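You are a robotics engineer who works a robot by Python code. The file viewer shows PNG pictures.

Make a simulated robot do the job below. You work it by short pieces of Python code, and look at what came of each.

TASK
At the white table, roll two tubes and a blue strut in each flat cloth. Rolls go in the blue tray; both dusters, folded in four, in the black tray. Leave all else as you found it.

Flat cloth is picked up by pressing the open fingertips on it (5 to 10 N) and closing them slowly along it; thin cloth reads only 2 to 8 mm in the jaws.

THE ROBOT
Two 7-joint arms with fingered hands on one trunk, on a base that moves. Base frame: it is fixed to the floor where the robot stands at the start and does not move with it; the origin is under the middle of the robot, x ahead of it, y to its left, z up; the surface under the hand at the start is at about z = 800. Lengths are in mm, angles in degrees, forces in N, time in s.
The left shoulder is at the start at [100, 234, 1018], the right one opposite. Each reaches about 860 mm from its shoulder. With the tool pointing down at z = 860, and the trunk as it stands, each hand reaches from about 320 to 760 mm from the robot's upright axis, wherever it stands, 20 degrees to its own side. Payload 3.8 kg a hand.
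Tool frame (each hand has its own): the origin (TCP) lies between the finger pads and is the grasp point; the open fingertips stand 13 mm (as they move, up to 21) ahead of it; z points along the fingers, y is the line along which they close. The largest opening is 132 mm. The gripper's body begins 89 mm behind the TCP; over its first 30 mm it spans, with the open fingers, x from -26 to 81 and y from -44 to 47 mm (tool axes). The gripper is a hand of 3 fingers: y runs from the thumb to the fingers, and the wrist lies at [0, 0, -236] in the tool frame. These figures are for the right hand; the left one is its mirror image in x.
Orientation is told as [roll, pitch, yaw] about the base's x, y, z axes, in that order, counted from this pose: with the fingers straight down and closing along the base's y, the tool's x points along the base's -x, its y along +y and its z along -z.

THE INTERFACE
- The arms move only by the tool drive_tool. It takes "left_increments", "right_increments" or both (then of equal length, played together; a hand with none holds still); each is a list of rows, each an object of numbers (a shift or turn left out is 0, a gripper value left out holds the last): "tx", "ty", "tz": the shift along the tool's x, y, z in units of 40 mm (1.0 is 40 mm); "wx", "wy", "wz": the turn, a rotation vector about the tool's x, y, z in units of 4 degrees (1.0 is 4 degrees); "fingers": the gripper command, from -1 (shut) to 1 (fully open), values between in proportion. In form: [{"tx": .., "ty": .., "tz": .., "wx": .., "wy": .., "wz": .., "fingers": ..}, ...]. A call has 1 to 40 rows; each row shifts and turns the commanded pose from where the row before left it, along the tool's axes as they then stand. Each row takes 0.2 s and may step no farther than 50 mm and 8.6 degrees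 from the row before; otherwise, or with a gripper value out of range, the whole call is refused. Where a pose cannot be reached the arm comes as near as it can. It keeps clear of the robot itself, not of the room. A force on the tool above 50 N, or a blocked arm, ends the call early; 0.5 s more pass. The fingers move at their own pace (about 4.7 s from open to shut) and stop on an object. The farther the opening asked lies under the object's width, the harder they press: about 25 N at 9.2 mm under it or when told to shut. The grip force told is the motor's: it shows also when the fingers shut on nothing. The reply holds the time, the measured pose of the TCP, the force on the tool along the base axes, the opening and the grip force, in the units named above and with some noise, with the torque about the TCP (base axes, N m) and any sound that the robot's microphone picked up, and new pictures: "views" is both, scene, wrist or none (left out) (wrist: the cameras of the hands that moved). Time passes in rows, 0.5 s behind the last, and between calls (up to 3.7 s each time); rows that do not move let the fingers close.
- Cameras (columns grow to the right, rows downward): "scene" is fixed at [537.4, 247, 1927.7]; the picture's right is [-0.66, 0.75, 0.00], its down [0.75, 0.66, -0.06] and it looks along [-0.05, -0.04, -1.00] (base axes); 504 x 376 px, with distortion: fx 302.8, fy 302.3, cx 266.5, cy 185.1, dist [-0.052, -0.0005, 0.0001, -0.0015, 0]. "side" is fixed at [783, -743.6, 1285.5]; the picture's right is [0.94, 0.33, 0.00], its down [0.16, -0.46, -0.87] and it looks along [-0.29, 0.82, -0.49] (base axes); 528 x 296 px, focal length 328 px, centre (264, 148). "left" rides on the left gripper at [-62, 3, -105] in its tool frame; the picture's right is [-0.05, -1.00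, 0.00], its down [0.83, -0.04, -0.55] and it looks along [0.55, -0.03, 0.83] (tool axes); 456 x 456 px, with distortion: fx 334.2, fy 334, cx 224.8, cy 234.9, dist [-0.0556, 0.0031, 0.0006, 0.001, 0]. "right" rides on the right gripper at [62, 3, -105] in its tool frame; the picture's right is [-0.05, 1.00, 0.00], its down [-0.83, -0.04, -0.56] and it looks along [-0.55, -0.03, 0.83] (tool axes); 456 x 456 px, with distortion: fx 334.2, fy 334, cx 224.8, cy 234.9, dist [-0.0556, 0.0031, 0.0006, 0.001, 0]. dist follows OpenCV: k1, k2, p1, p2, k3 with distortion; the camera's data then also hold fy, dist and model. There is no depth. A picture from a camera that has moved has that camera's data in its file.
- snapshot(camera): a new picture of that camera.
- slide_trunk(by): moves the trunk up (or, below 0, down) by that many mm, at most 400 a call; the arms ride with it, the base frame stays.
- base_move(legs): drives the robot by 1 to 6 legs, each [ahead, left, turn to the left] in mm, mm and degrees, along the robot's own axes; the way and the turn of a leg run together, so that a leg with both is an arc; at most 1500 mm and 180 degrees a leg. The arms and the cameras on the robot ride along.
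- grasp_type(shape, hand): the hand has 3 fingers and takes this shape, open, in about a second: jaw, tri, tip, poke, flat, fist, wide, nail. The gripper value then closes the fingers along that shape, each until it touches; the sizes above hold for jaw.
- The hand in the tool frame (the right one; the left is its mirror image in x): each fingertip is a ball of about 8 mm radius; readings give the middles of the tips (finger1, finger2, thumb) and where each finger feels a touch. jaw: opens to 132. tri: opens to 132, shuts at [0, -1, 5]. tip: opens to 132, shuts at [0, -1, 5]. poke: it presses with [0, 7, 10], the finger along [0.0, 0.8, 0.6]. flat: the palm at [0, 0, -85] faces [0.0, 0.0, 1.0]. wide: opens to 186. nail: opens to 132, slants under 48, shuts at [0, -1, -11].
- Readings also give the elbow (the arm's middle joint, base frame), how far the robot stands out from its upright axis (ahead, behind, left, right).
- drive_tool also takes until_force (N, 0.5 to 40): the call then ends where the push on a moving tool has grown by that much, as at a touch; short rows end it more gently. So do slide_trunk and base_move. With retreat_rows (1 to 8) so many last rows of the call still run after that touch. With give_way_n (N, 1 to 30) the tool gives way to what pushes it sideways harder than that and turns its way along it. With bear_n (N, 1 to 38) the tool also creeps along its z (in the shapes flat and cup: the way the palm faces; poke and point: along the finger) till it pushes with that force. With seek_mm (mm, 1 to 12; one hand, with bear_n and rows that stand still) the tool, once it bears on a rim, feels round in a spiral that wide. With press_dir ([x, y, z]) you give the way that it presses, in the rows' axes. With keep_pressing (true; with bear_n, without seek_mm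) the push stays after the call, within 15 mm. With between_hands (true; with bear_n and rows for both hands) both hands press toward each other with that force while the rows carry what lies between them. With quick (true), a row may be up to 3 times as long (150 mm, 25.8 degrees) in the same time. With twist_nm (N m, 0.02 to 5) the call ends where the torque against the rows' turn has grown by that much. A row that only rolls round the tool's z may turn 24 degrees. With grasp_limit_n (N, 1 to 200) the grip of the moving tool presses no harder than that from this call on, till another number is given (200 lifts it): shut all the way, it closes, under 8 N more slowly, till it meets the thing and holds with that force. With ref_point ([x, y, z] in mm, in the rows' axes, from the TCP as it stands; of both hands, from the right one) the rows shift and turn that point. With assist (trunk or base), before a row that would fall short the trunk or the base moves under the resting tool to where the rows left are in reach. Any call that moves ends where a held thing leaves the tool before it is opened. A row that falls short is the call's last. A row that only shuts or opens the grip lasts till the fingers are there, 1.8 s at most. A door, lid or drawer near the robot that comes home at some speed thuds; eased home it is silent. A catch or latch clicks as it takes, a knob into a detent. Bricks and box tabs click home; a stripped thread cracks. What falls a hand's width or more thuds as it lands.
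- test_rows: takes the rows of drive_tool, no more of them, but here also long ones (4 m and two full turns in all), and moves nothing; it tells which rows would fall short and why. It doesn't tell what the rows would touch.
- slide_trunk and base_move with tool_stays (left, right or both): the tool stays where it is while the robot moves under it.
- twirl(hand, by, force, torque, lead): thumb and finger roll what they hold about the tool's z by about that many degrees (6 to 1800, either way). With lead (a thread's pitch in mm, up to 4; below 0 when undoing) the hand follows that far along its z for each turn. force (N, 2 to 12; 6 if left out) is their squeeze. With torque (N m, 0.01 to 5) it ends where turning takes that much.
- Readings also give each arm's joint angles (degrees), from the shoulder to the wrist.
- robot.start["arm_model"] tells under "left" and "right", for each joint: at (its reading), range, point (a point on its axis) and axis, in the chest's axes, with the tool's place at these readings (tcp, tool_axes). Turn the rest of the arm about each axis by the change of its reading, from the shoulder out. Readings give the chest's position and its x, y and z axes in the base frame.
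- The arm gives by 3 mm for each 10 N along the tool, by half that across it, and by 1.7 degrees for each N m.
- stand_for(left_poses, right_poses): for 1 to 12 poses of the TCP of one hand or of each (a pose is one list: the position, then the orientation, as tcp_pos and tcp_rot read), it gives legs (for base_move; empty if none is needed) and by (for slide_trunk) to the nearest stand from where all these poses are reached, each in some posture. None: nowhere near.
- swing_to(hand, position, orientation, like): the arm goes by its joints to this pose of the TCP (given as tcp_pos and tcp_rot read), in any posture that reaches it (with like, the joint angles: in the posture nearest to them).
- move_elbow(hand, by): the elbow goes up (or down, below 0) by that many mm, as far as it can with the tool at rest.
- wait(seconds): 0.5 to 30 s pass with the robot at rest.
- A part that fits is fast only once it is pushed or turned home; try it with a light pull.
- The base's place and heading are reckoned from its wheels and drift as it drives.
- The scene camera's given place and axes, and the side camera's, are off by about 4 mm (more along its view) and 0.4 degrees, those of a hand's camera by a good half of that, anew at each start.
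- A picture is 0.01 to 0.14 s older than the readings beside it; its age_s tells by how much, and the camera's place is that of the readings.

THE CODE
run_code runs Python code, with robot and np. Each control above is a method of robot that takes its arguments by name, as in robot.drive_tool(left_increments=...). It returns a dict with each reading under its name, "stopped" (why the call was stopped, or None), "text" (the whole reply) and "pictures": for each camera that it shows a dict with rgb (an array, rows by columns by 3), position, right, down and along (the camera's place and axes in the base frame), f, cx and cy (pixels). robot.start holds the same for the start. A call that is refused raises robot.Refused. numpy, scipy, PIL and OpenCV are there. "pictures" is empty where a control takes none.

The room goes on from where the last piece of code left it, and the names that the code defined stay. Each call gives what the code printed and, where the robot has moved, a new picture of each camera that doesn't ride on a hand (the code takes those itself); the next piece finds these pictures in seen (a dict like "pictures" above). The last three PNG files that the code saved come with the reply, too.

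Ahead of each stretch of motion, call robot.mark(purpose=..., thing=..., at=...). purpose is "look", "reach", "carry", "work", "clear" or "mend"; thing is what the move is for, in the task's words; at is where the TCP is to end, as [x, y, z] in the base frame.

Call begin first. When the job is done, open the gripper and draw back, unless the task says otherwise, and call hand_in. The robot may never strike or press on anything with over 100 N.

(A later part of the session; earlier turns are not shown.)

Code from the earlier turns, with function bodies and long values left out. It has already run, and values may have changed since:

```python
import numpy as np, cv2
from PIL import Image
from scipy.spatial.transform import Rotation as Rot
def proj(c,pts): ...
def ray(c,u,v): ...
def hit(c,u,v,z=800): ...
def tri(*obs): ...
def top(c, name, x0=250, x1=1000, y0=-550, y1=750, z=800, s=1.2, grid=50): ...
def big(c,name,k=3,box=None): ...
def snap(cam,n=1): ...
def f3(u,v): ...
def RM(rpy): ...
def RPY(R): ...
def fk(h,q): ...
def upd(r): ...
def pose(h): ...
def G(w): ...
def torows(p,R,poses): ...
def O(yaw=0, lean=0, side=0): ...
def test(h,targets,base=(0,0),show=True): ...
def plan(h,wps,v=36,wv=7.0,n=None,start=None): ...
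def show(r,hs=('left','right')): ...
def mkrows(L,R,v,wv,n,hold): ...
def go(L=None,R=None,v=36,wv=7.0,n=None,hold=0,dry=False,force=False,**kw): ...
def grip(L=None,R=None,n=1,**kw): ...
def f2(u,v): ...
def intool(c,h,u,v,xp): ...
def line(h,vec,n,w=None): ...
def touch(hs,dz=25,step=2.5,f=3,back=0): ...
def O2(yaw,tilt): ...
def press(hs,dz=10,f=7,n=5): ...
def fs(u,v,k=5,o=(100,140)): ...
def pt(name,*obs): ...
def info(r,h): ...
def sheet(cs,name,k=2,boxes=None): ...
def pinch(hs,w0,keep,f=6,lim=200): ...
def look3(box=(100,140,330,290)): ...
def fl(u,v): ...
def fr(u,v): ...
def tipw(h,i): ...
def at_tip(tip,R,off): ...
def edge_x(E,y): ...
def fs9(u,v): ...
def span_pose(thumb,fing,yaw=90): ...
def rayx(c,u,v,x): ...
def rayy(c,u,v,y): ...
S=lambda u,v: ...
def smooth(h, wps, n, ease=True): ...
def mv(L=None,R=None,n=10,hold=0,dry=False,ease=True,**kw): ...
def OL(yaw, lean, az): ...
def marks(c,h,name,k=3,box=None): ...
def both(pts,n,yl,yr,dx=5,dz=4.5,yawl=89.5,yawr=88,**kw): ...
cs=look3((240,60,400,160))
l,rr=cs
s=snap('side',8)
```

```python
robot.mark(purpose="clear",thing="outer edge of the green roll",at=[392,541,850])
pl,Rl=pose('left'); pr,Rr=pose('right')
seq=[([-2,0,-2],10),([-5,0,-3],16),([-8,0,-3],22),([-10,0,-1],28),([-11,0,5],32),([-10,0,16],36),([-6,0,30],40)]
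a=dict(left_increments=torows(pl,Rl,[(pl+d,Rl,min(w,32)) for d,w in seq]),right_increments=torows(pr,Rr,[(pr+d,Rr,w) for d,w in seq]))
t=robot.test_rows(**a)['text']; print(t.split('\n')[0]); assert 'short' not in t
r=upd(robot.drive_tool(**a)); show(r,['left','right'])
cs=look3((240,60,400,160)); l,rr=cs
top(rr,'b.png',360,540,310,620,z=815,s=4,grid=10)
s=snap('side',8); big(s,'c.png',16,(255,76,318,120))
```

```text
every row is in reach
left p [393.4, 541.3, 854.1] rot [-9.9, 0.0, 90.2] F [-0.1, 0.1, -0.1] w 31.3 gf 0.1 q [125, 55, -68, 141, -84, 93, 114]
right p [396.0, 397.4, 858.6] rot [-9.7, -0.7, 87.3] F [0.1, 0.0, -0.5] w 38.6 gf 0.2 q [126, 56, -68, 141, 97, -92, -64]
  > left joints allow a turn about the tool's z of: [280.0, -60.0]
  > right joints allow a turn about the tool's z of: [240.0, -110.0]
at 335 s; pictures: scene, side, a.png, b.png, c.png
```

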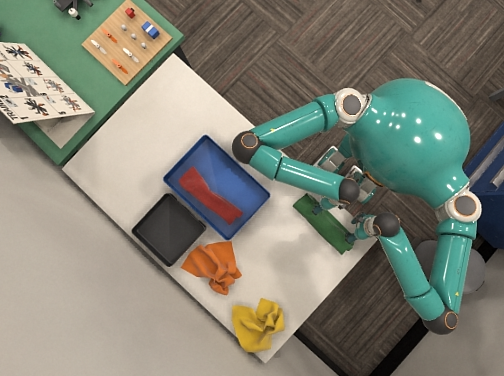

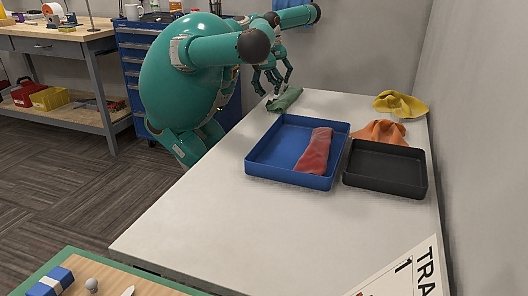

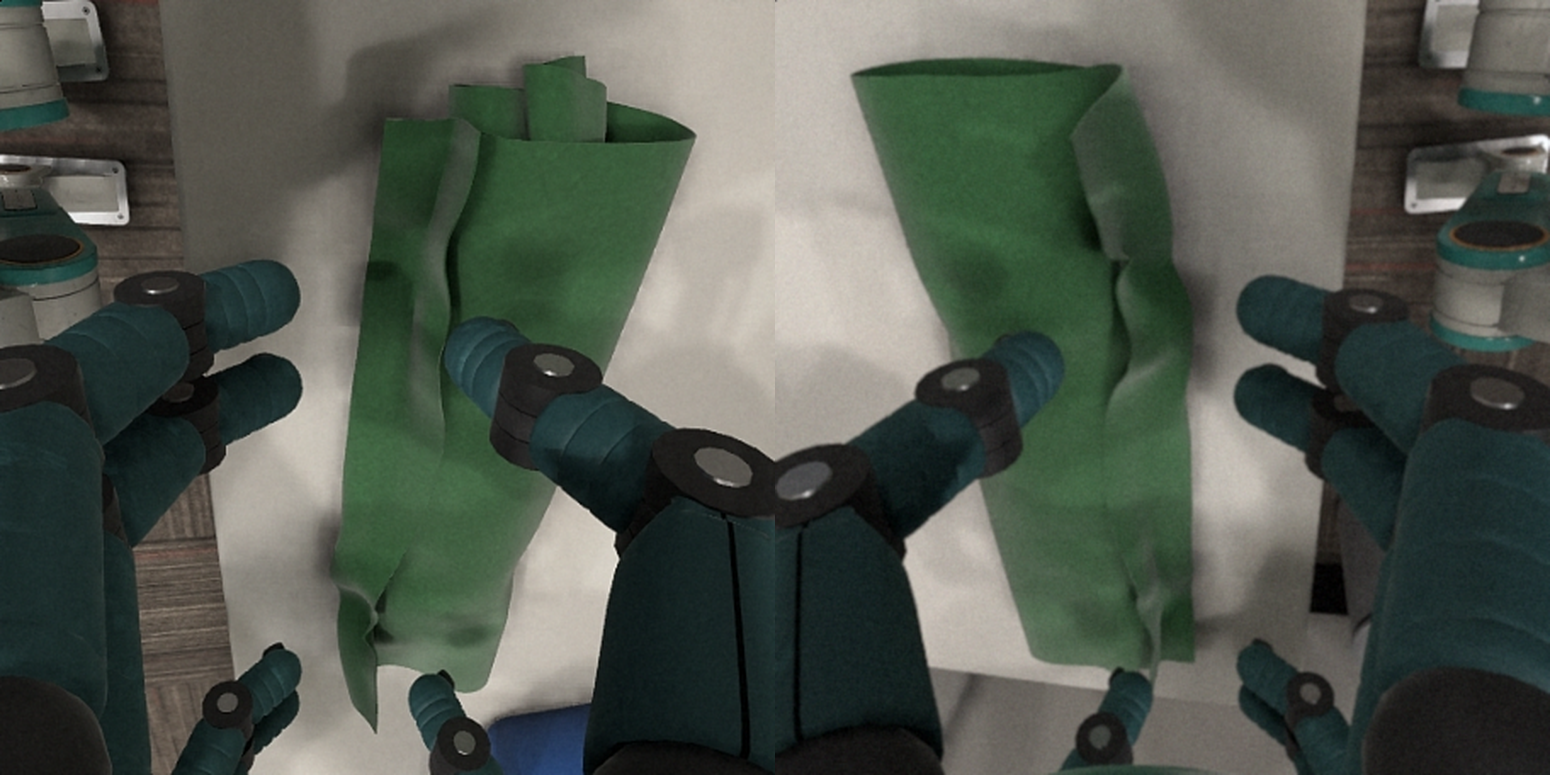

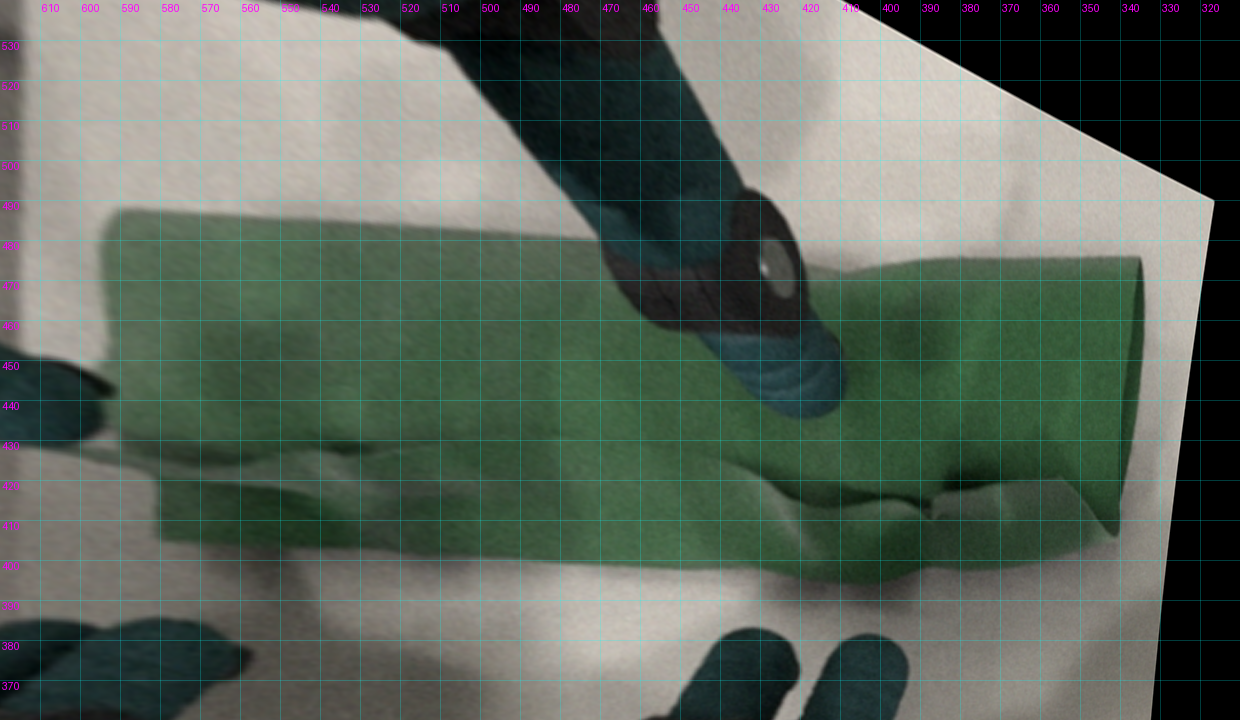

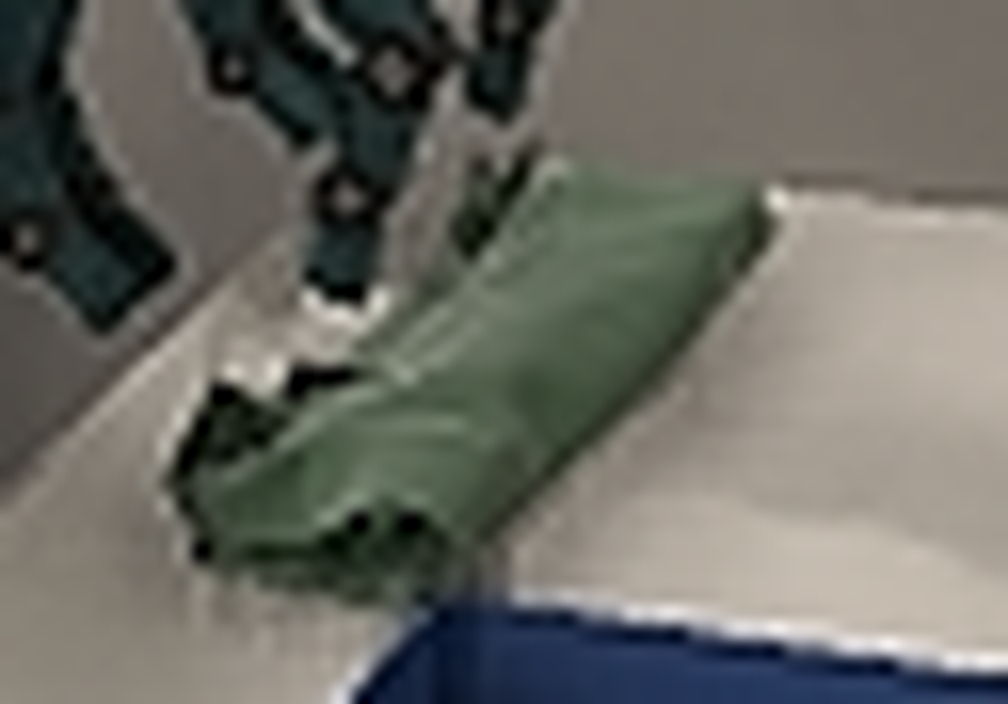

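```python
robot.mark(purpose="reach",thing="green roll",at=[446,467,817])
mv(L=[([420,590,872],O(88,5)),([470,640,885],O(85,0))],
   R=[([420,430,868],O(87,4),72),([446,467,856],O(87,0),72)],n=8,hold=1)
cs=look3((240,60,400,160)); l,rr=cs
top(rr,'b.png',370,530,370,620,z=815,s=5,grid=10)
s=snap('side',8); big(s,'c.png',16,(255,76,318,120))
```

```text
left p [469.6, 639.9, 885.4] rot [-0.2, 0.0, 84.8] F [-0.3, -0.1, 0.4] w 31.5 gf 0.0 q [118, 76, -63, 126, -74, 96, 73]
right p [445.4, 466.9, 856.8] rot [-0.4, 0.1, 87.2] F [0.0, -0.5, -0.7] w 71.8 gf 0.1 q [124, 45, -70, 117, 100, -93, -76]
  > left joints allow a turn about the tool's z of: [250.0, -100.0]
  > right joints allow a turn about the tool's z of: [270.0, -90.0]
at 337 s; pictures: scene, side, a.png, b.png, c.png
```

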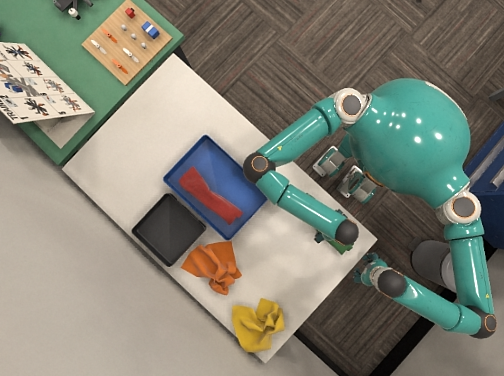

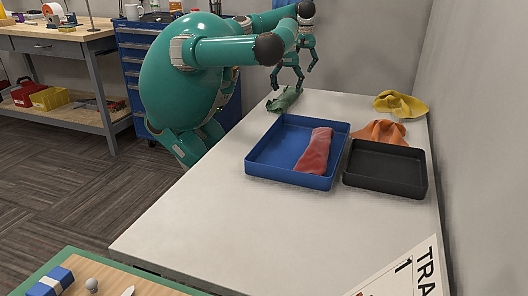

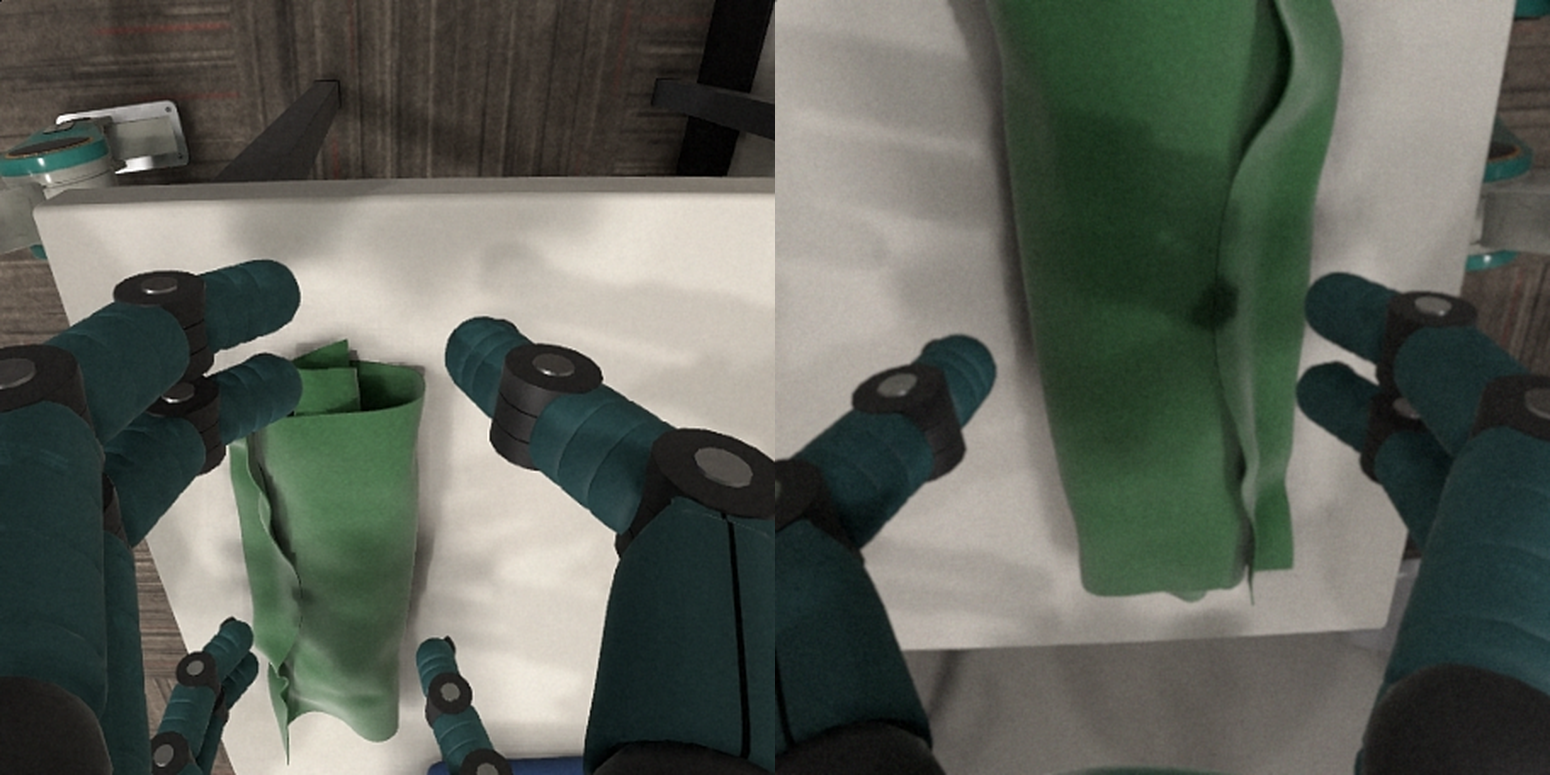

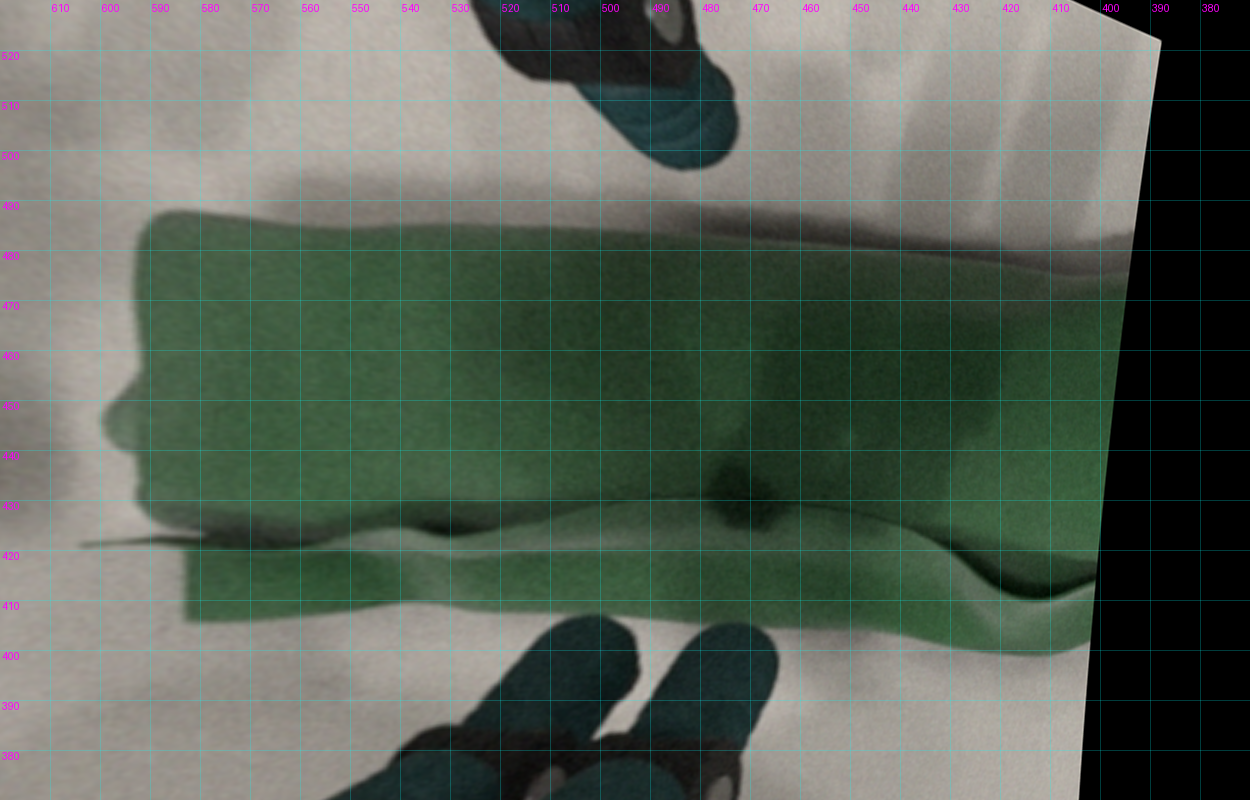

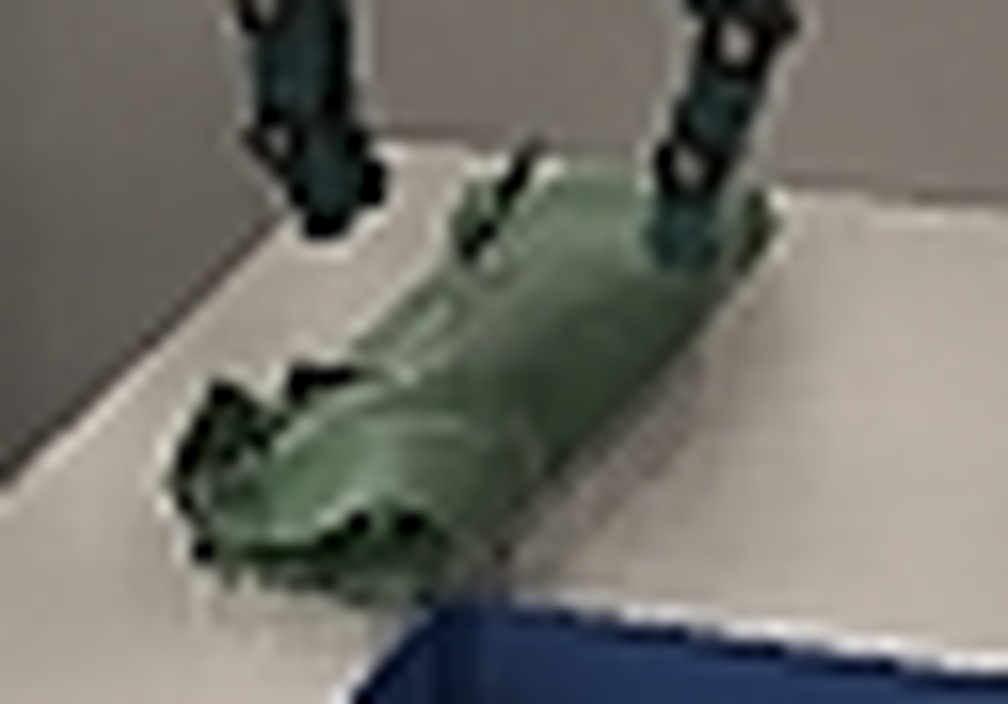

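```python
mv(R=[([452,467,842],O(87,-1.5)),([452.5,467,824],O(87,-1.5))],n=4)
r=upd(robot.drive_tool(right_increments=[{'tz':0.05}]*2+[{}]*4,bear_n=5)); show(r,['right']); info(r,'right')
cs=look3((240,60,400,160)); l,rr=cs
s=snap('side',8); big(s,'c.png',16,(255,76,318,120))
```

```text
right p [453.1, 467.2, 824.1] rot [1.7, 0.1, 86.8] F [0.2, -0.1, -0.6] w 71.8 gf 0.1 q [121, 44, -73, 115, 98, -91, -79]
  > right joints allow a turn about the tool's z of: [250.0, -90.0]
right p [453.1, 467.2, 816.5] rot [1.2, 0.1, 86.7] F [0.2, -1.1, 4.3] w 72.0 gf 0.0 q [121, 44, -73, 115, 97, -90, -78]
  > right joints allow a turn about the tool's z of: [250.0, -90.0]
   tips [[12.5, 43.1, 4.8], [-12.6, 44.0, 5.6], [0.0, -44.9, 3.7]] touch [None, None, [-1.3, -51.1, 12.9]] t 339.5
at 340 s; pictures: scene, side, a.png, c.png
```

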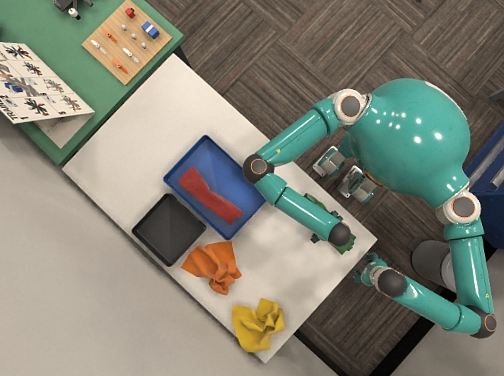

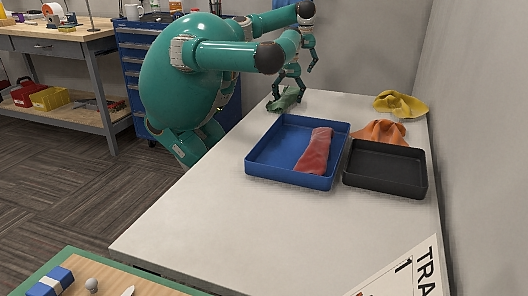

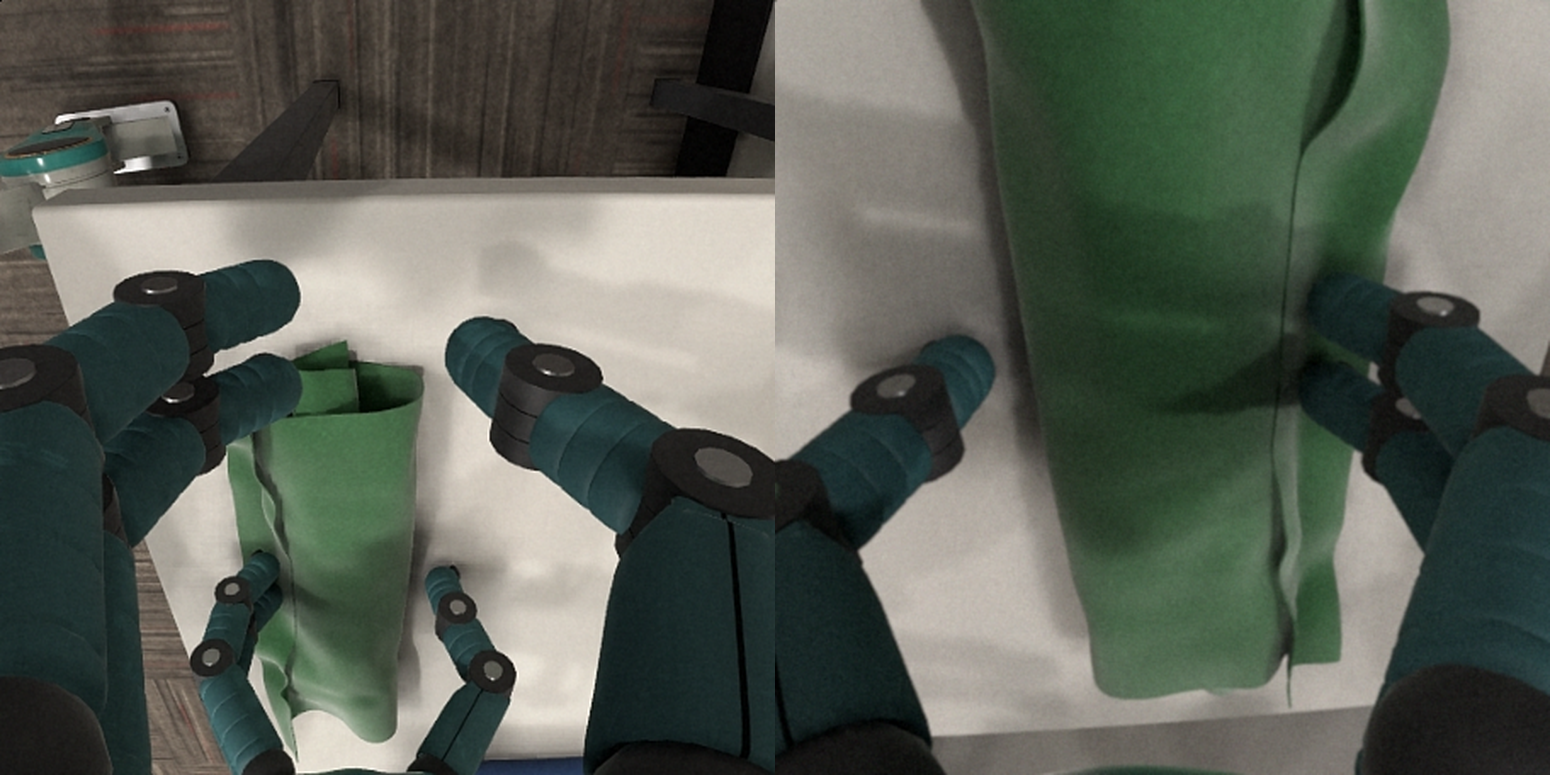

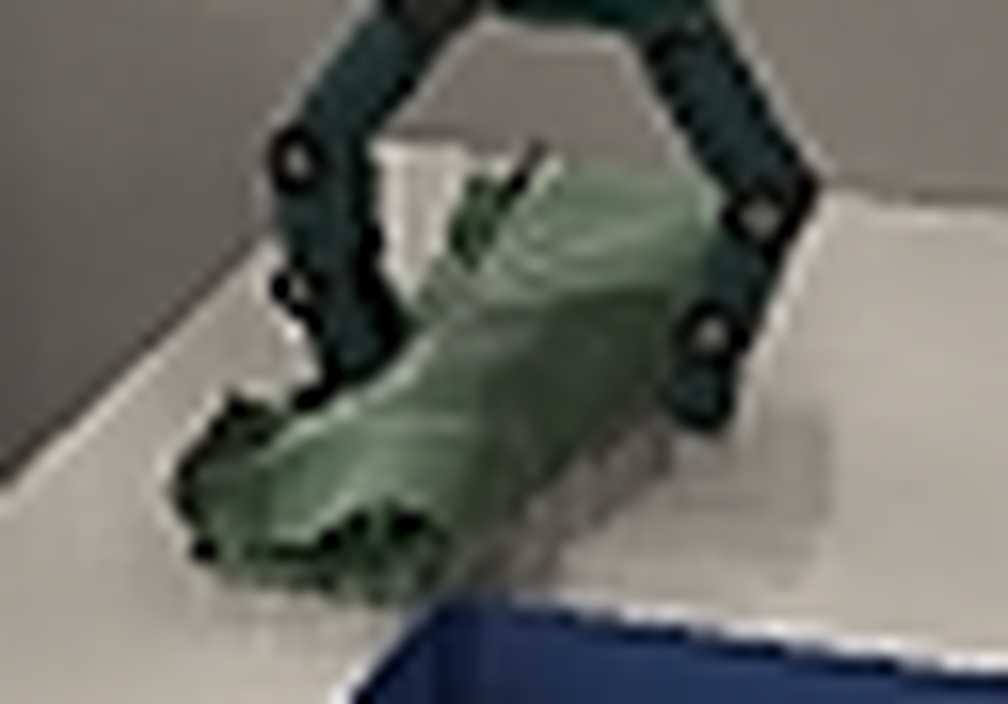

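```python
rows=[{'fingers':-1,'ty':1.8/40}]*6+[{'fingers':-1}]+[{}]*3
r=upd(robot.drive_tool(right_increments=rows,grasp_limit_n=16)); show(r,['right']); info(r,'right')
r=upd(robot.wait(seconds=0.5)); show(r,['right']); info(r,'right')
cs=look3((240,60,400,160)); l,rr=cs
s=snap('side',8); big(s,'c.png',16,(255,76,318,120))
```

```text
right p [441.7, 468.4, 817.2] rot [1.5, 0.1, 86.8] F [-2.2, -0.4, 6.7] w 44.5 gf 15.8 q [121, 44, -73, 117, 97, -90, -76]
  > right joints allow a turn about the tool's z of: [250.0, -90.0]
   tips [[12.2, 23.1, 5.0], [-11.8, 24.1, 5.1], [0.3, -38.7, 4.0]] touch [[10.8, 16.0, 5.5], [-11.6, 16.5, 5.3], [-0.9, -39.0, 11.7]] t 342.0
right p [441.4, 468.0, 815.4] rot [1.7, 0.2, 86.8] F [-1.3, -0.3, 2.7] w 24.4 gf 15.6 q [120, 44, -73, 117, 97, -90, -76]
   tips [[12.9, 9.6, 3.3], [-12.0, 9.9, 2.9], [-0.3, -20.1, 1.8]] touch None t 342.6
at 344 s; pictures: scene, side, a.png, c.png
```

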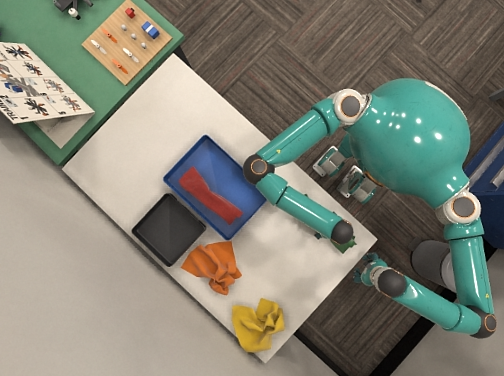

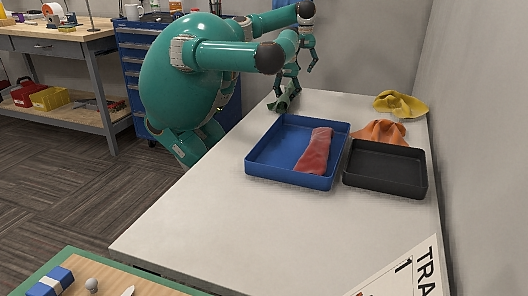

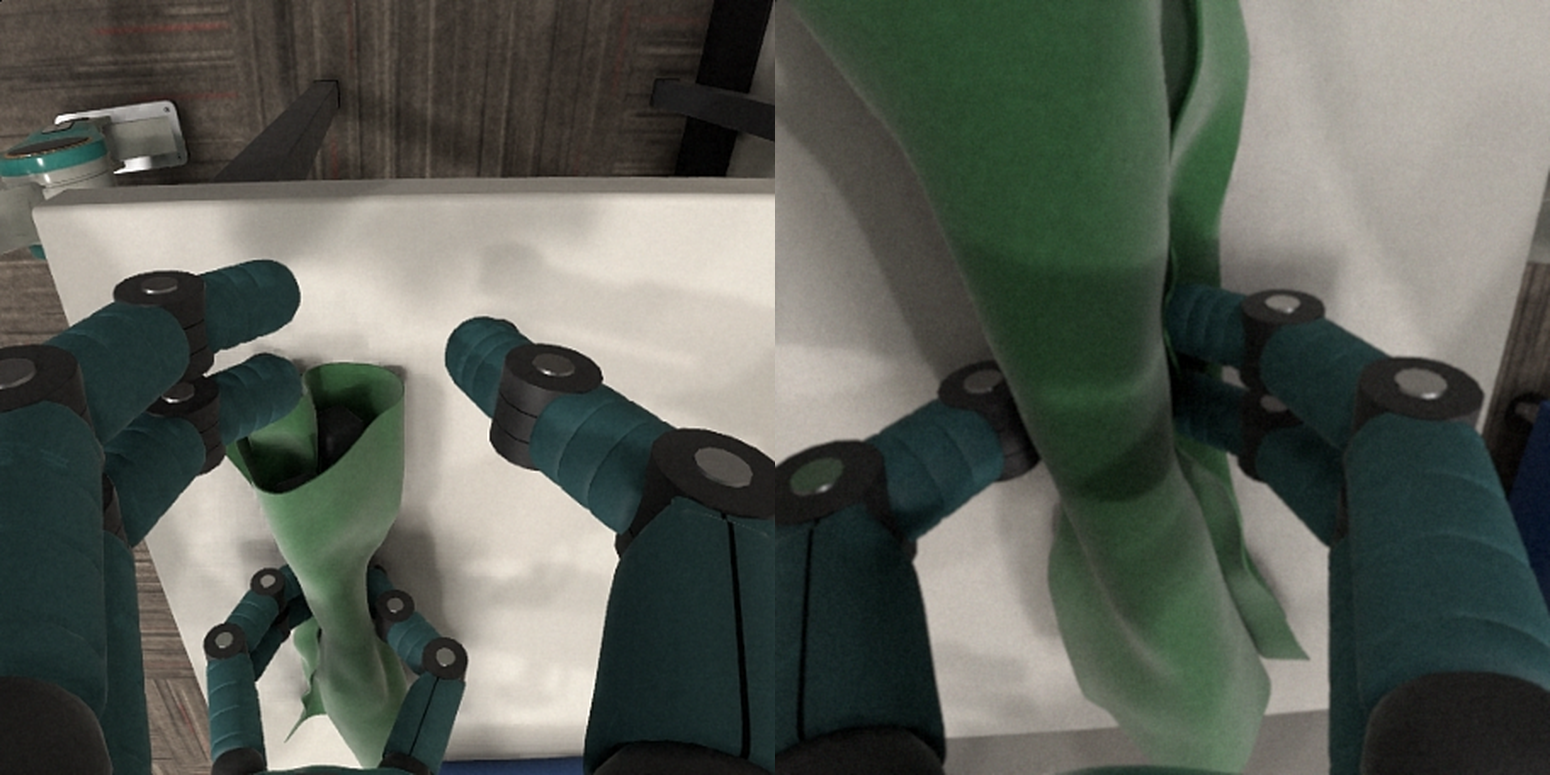

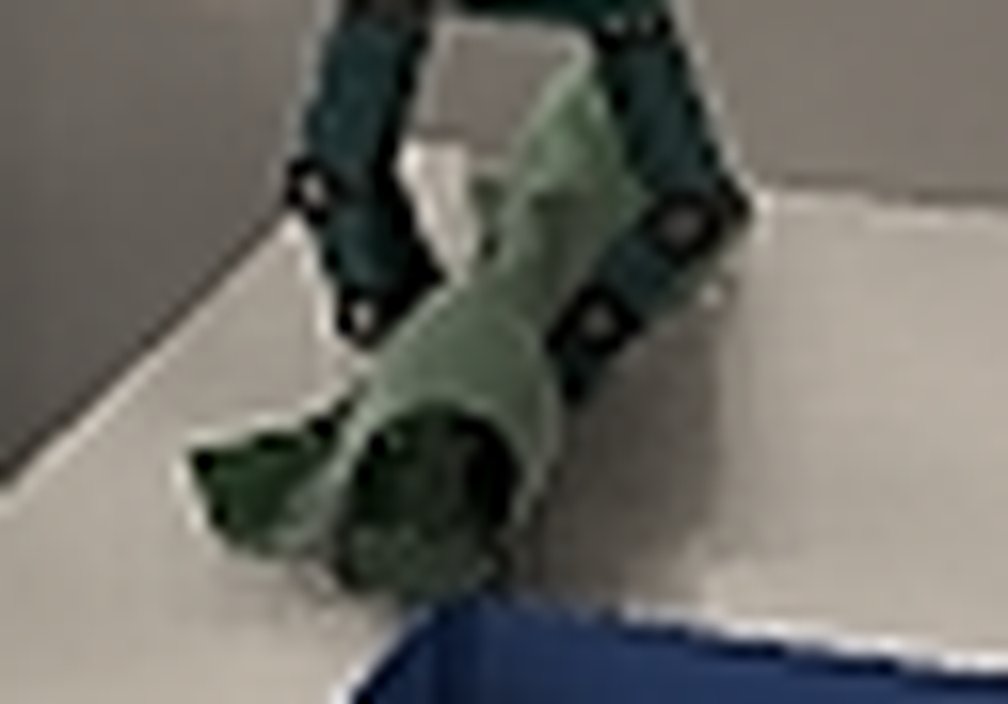

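```python
robot.mark(purpose="carry",thing="green roll",at=[565,85,835])
p,R=pose('right')
a=torows(p,R,[(p+np.array([0,0,z]),R,None) for z in (3,7,13,21,31,43,57,72,85,95)])
r=upd(robot.drive_tool(right_increments=a+[{}]*2)); show(r,['right']); info(r,'right'); print(r.get('right_mean force'),r['right_wrist_torque'])
cs=look3((240,60,400,160)); l,rr=cs
s=snap('side',8); big(s,'c.png',14,(255,56,328,120))
```

```text
right p [441.6, 467.1, 909.7] rot [1.6, 0.2, 86.8] F [0.2, -0.1, -1.6] w 17.8 gf 16.6 q [129, 45, -66, 113, 108, -97, -78]
  > right joints allow a turn about the tool's z of: [270.0, -90.0]
   tips [[11.8, 8.9, 4.2], [-11.9, 9.2, 4.7], [0.6, -21.5, 2.9]] touch None t 346.1
[0.11, -0.2, -1.57] [0.02, 0.03, -0.01]
at 350 s; pictures: scene, side, a.png, c.png
```

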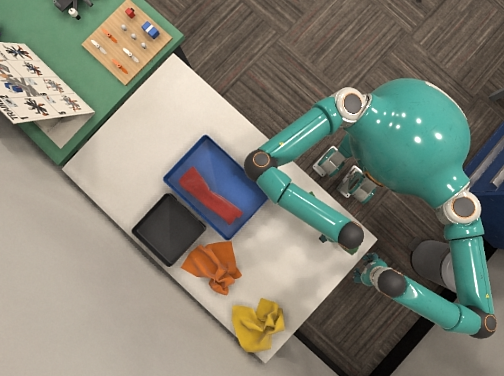

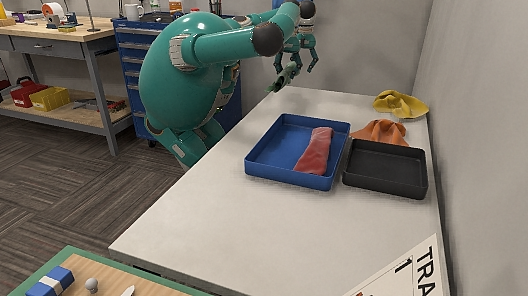

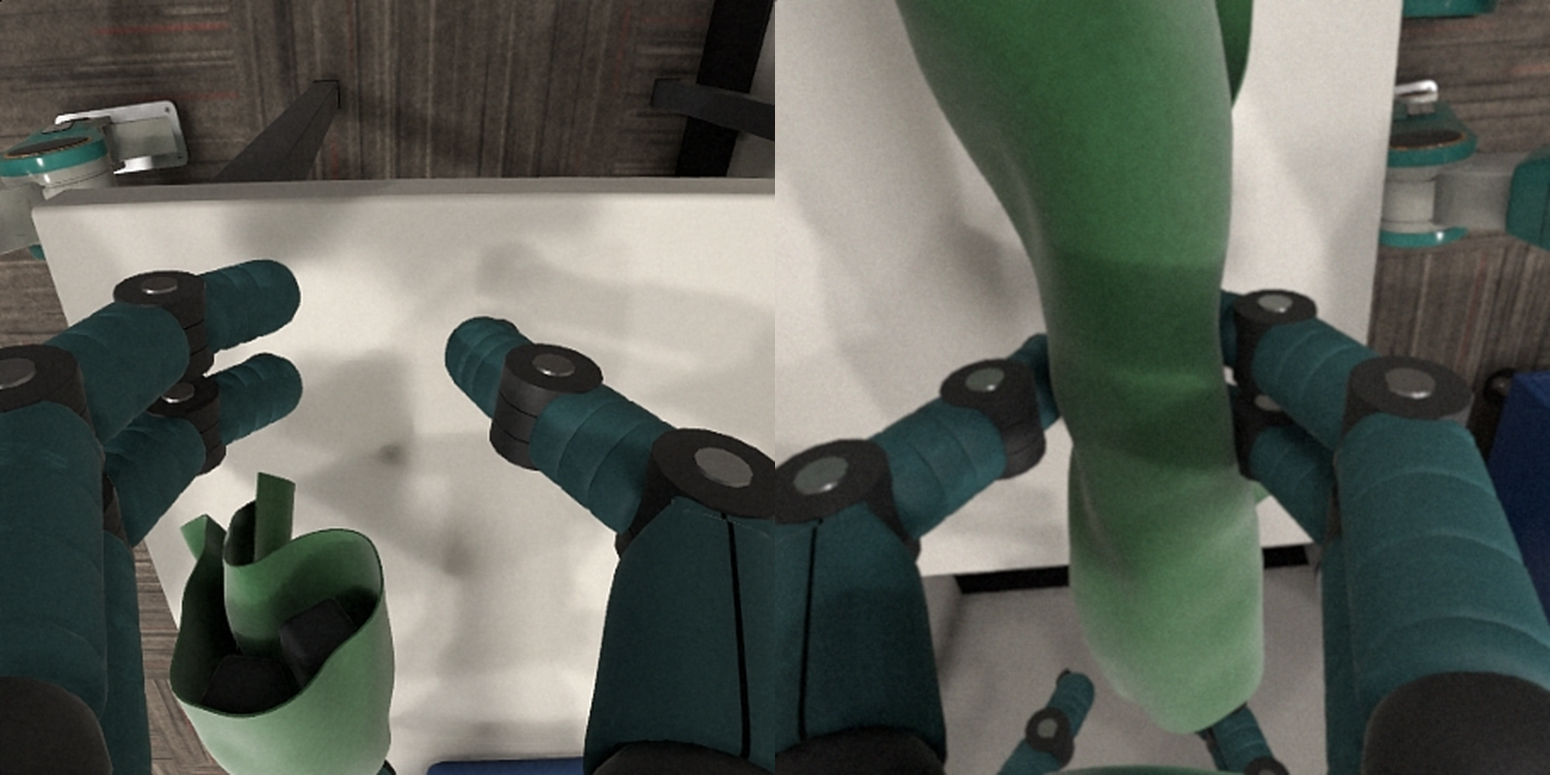

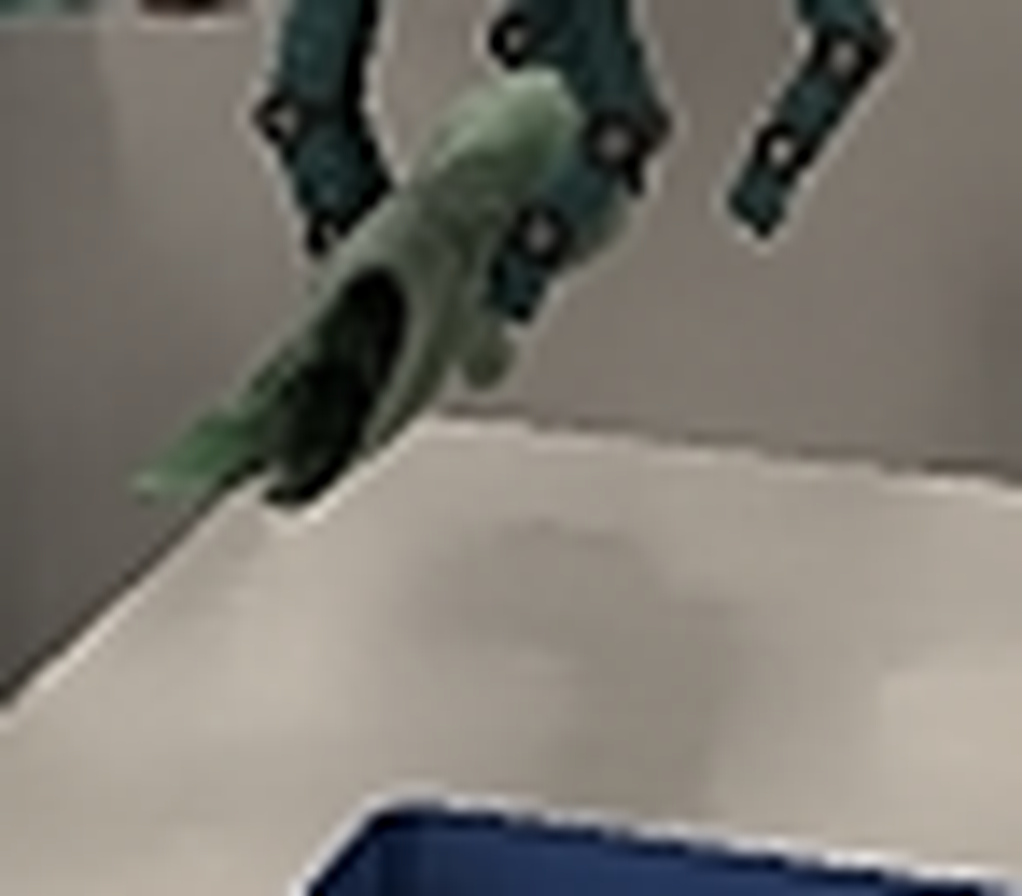

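```python
l=snap('left',6)
def gam(c,name,k,box,g=0.55):
    im=(255*(c['rgb']/255.)**g).astype(np.uint8); I=Image.fromarray(im).crop(box); I.resize((I.width*k,I.height*k),Image.BICUBIC).save(name)
gam(l,'a.png',6,(80,260,250,456))
s=snap('side',12); gam(s,'c.png',20,(258,54,308,98),0.6)
```

```text
at 358 s; pictures: a.png, c.png
```

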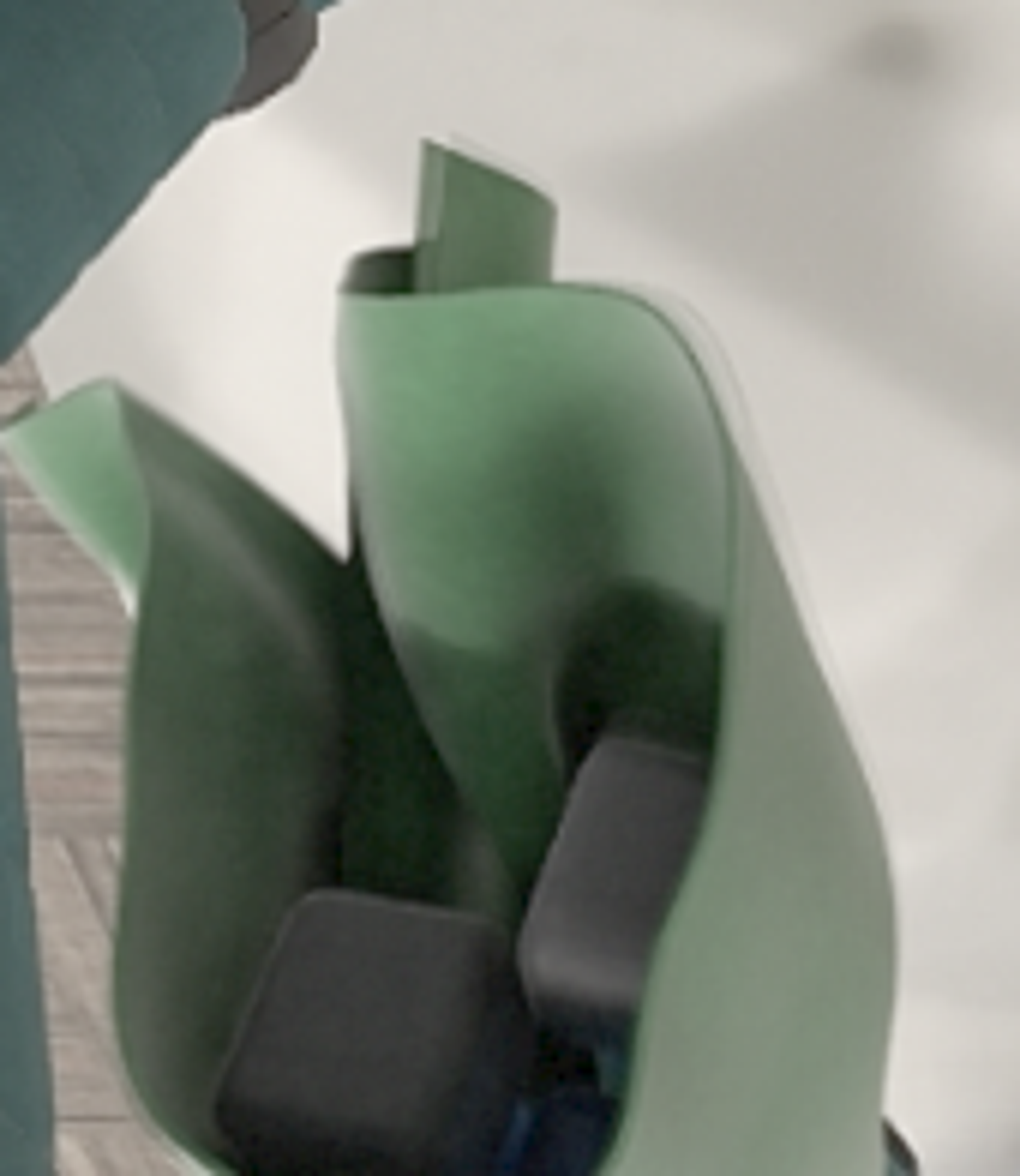

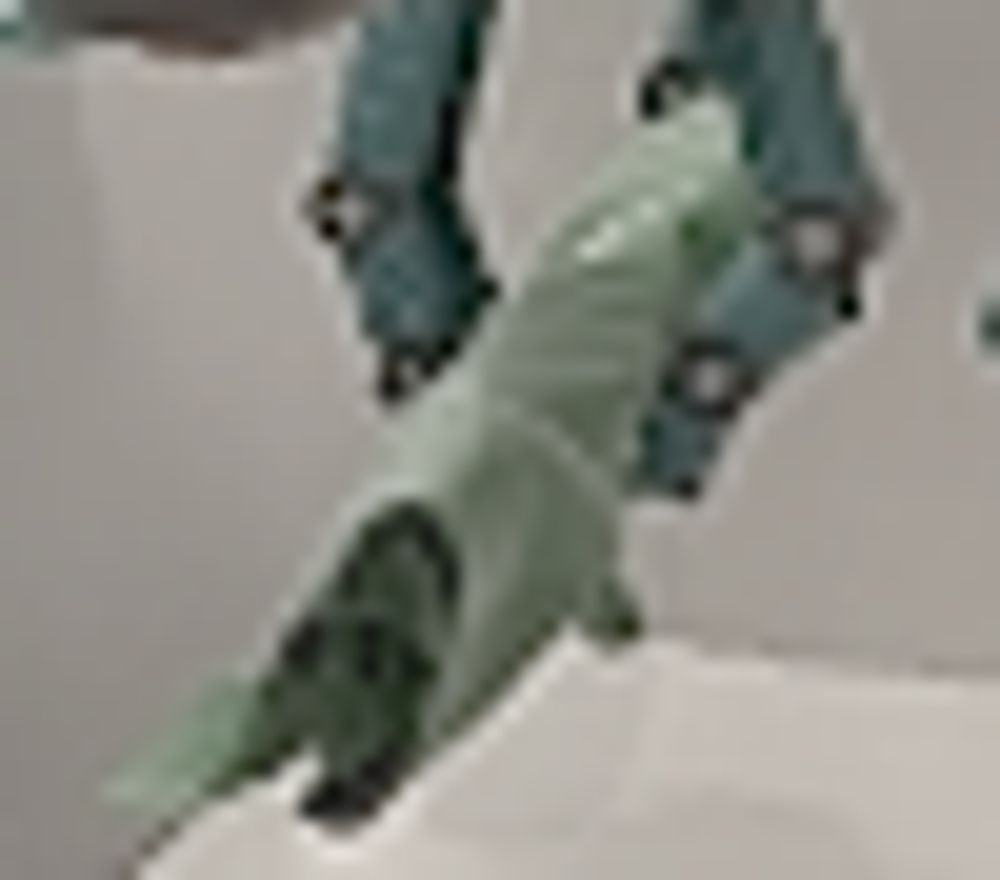

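```python
robot.mark(purpose="look",thing="green roll: underside",at=[530,640,862])
Rv=Rot.from_euler('z',-18,degrees=True).as_matrix()@O(90,0,-58)
print(Rv[:,2].round(2), Rv@np.array([0.55,-0.03,0.83]))
mv(L=[([500,648,875],Rot.from_euler('z',-10,degrees=True).as_matrix()@O(90,0,-30)),([525,640,862],Rv)],n=10,dry=True)
```

```text
[-0.26 -0.81 -0.53] [-0.27904389 -0.95589084  0.02659346]
[(np.float64(7.5), np.float64(7.4))] every row is in reach
at 358 s; pictures: scene, side
```

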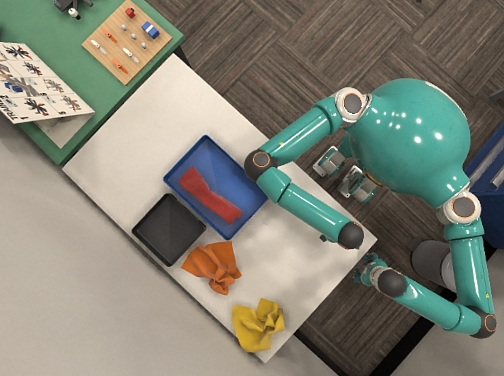

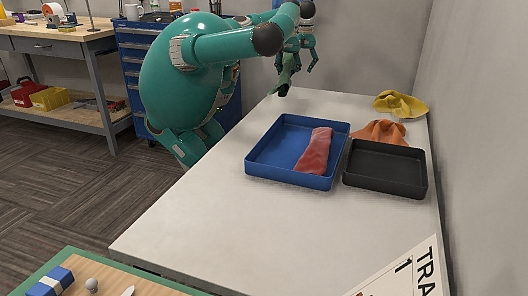

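```python
cs=look3((240,40,400,160)); l,rr=cs
s=snap('side',4); gam(s,'c.png',16,(252,50,322,112),0.6)
r=upd(robot.wait(seconds=0.5)); show(r,['right']); info(r,'right'); print(r.get('right_mean force'),r['right_wrist_torque'])
```

```text
right p [441.5, 467.3, 909.6] rot [1.6, 0.1, 86.8] F [0.2, -0.2, -1.8] w 3.6 gf 15.8 q [129, 45, -66, 113, 108, -97, -78]
   tips [[11.8, 3.1, 4.7], [-12.0, 0.0, 4.3], [-0.3, -12.2, 2.3]] touch None t 365.3
[0.1, -0.18, -1.81] [0.04, 0.02, -0.02]
at 365 s; pictures: scene, side, a.png, c.png
```

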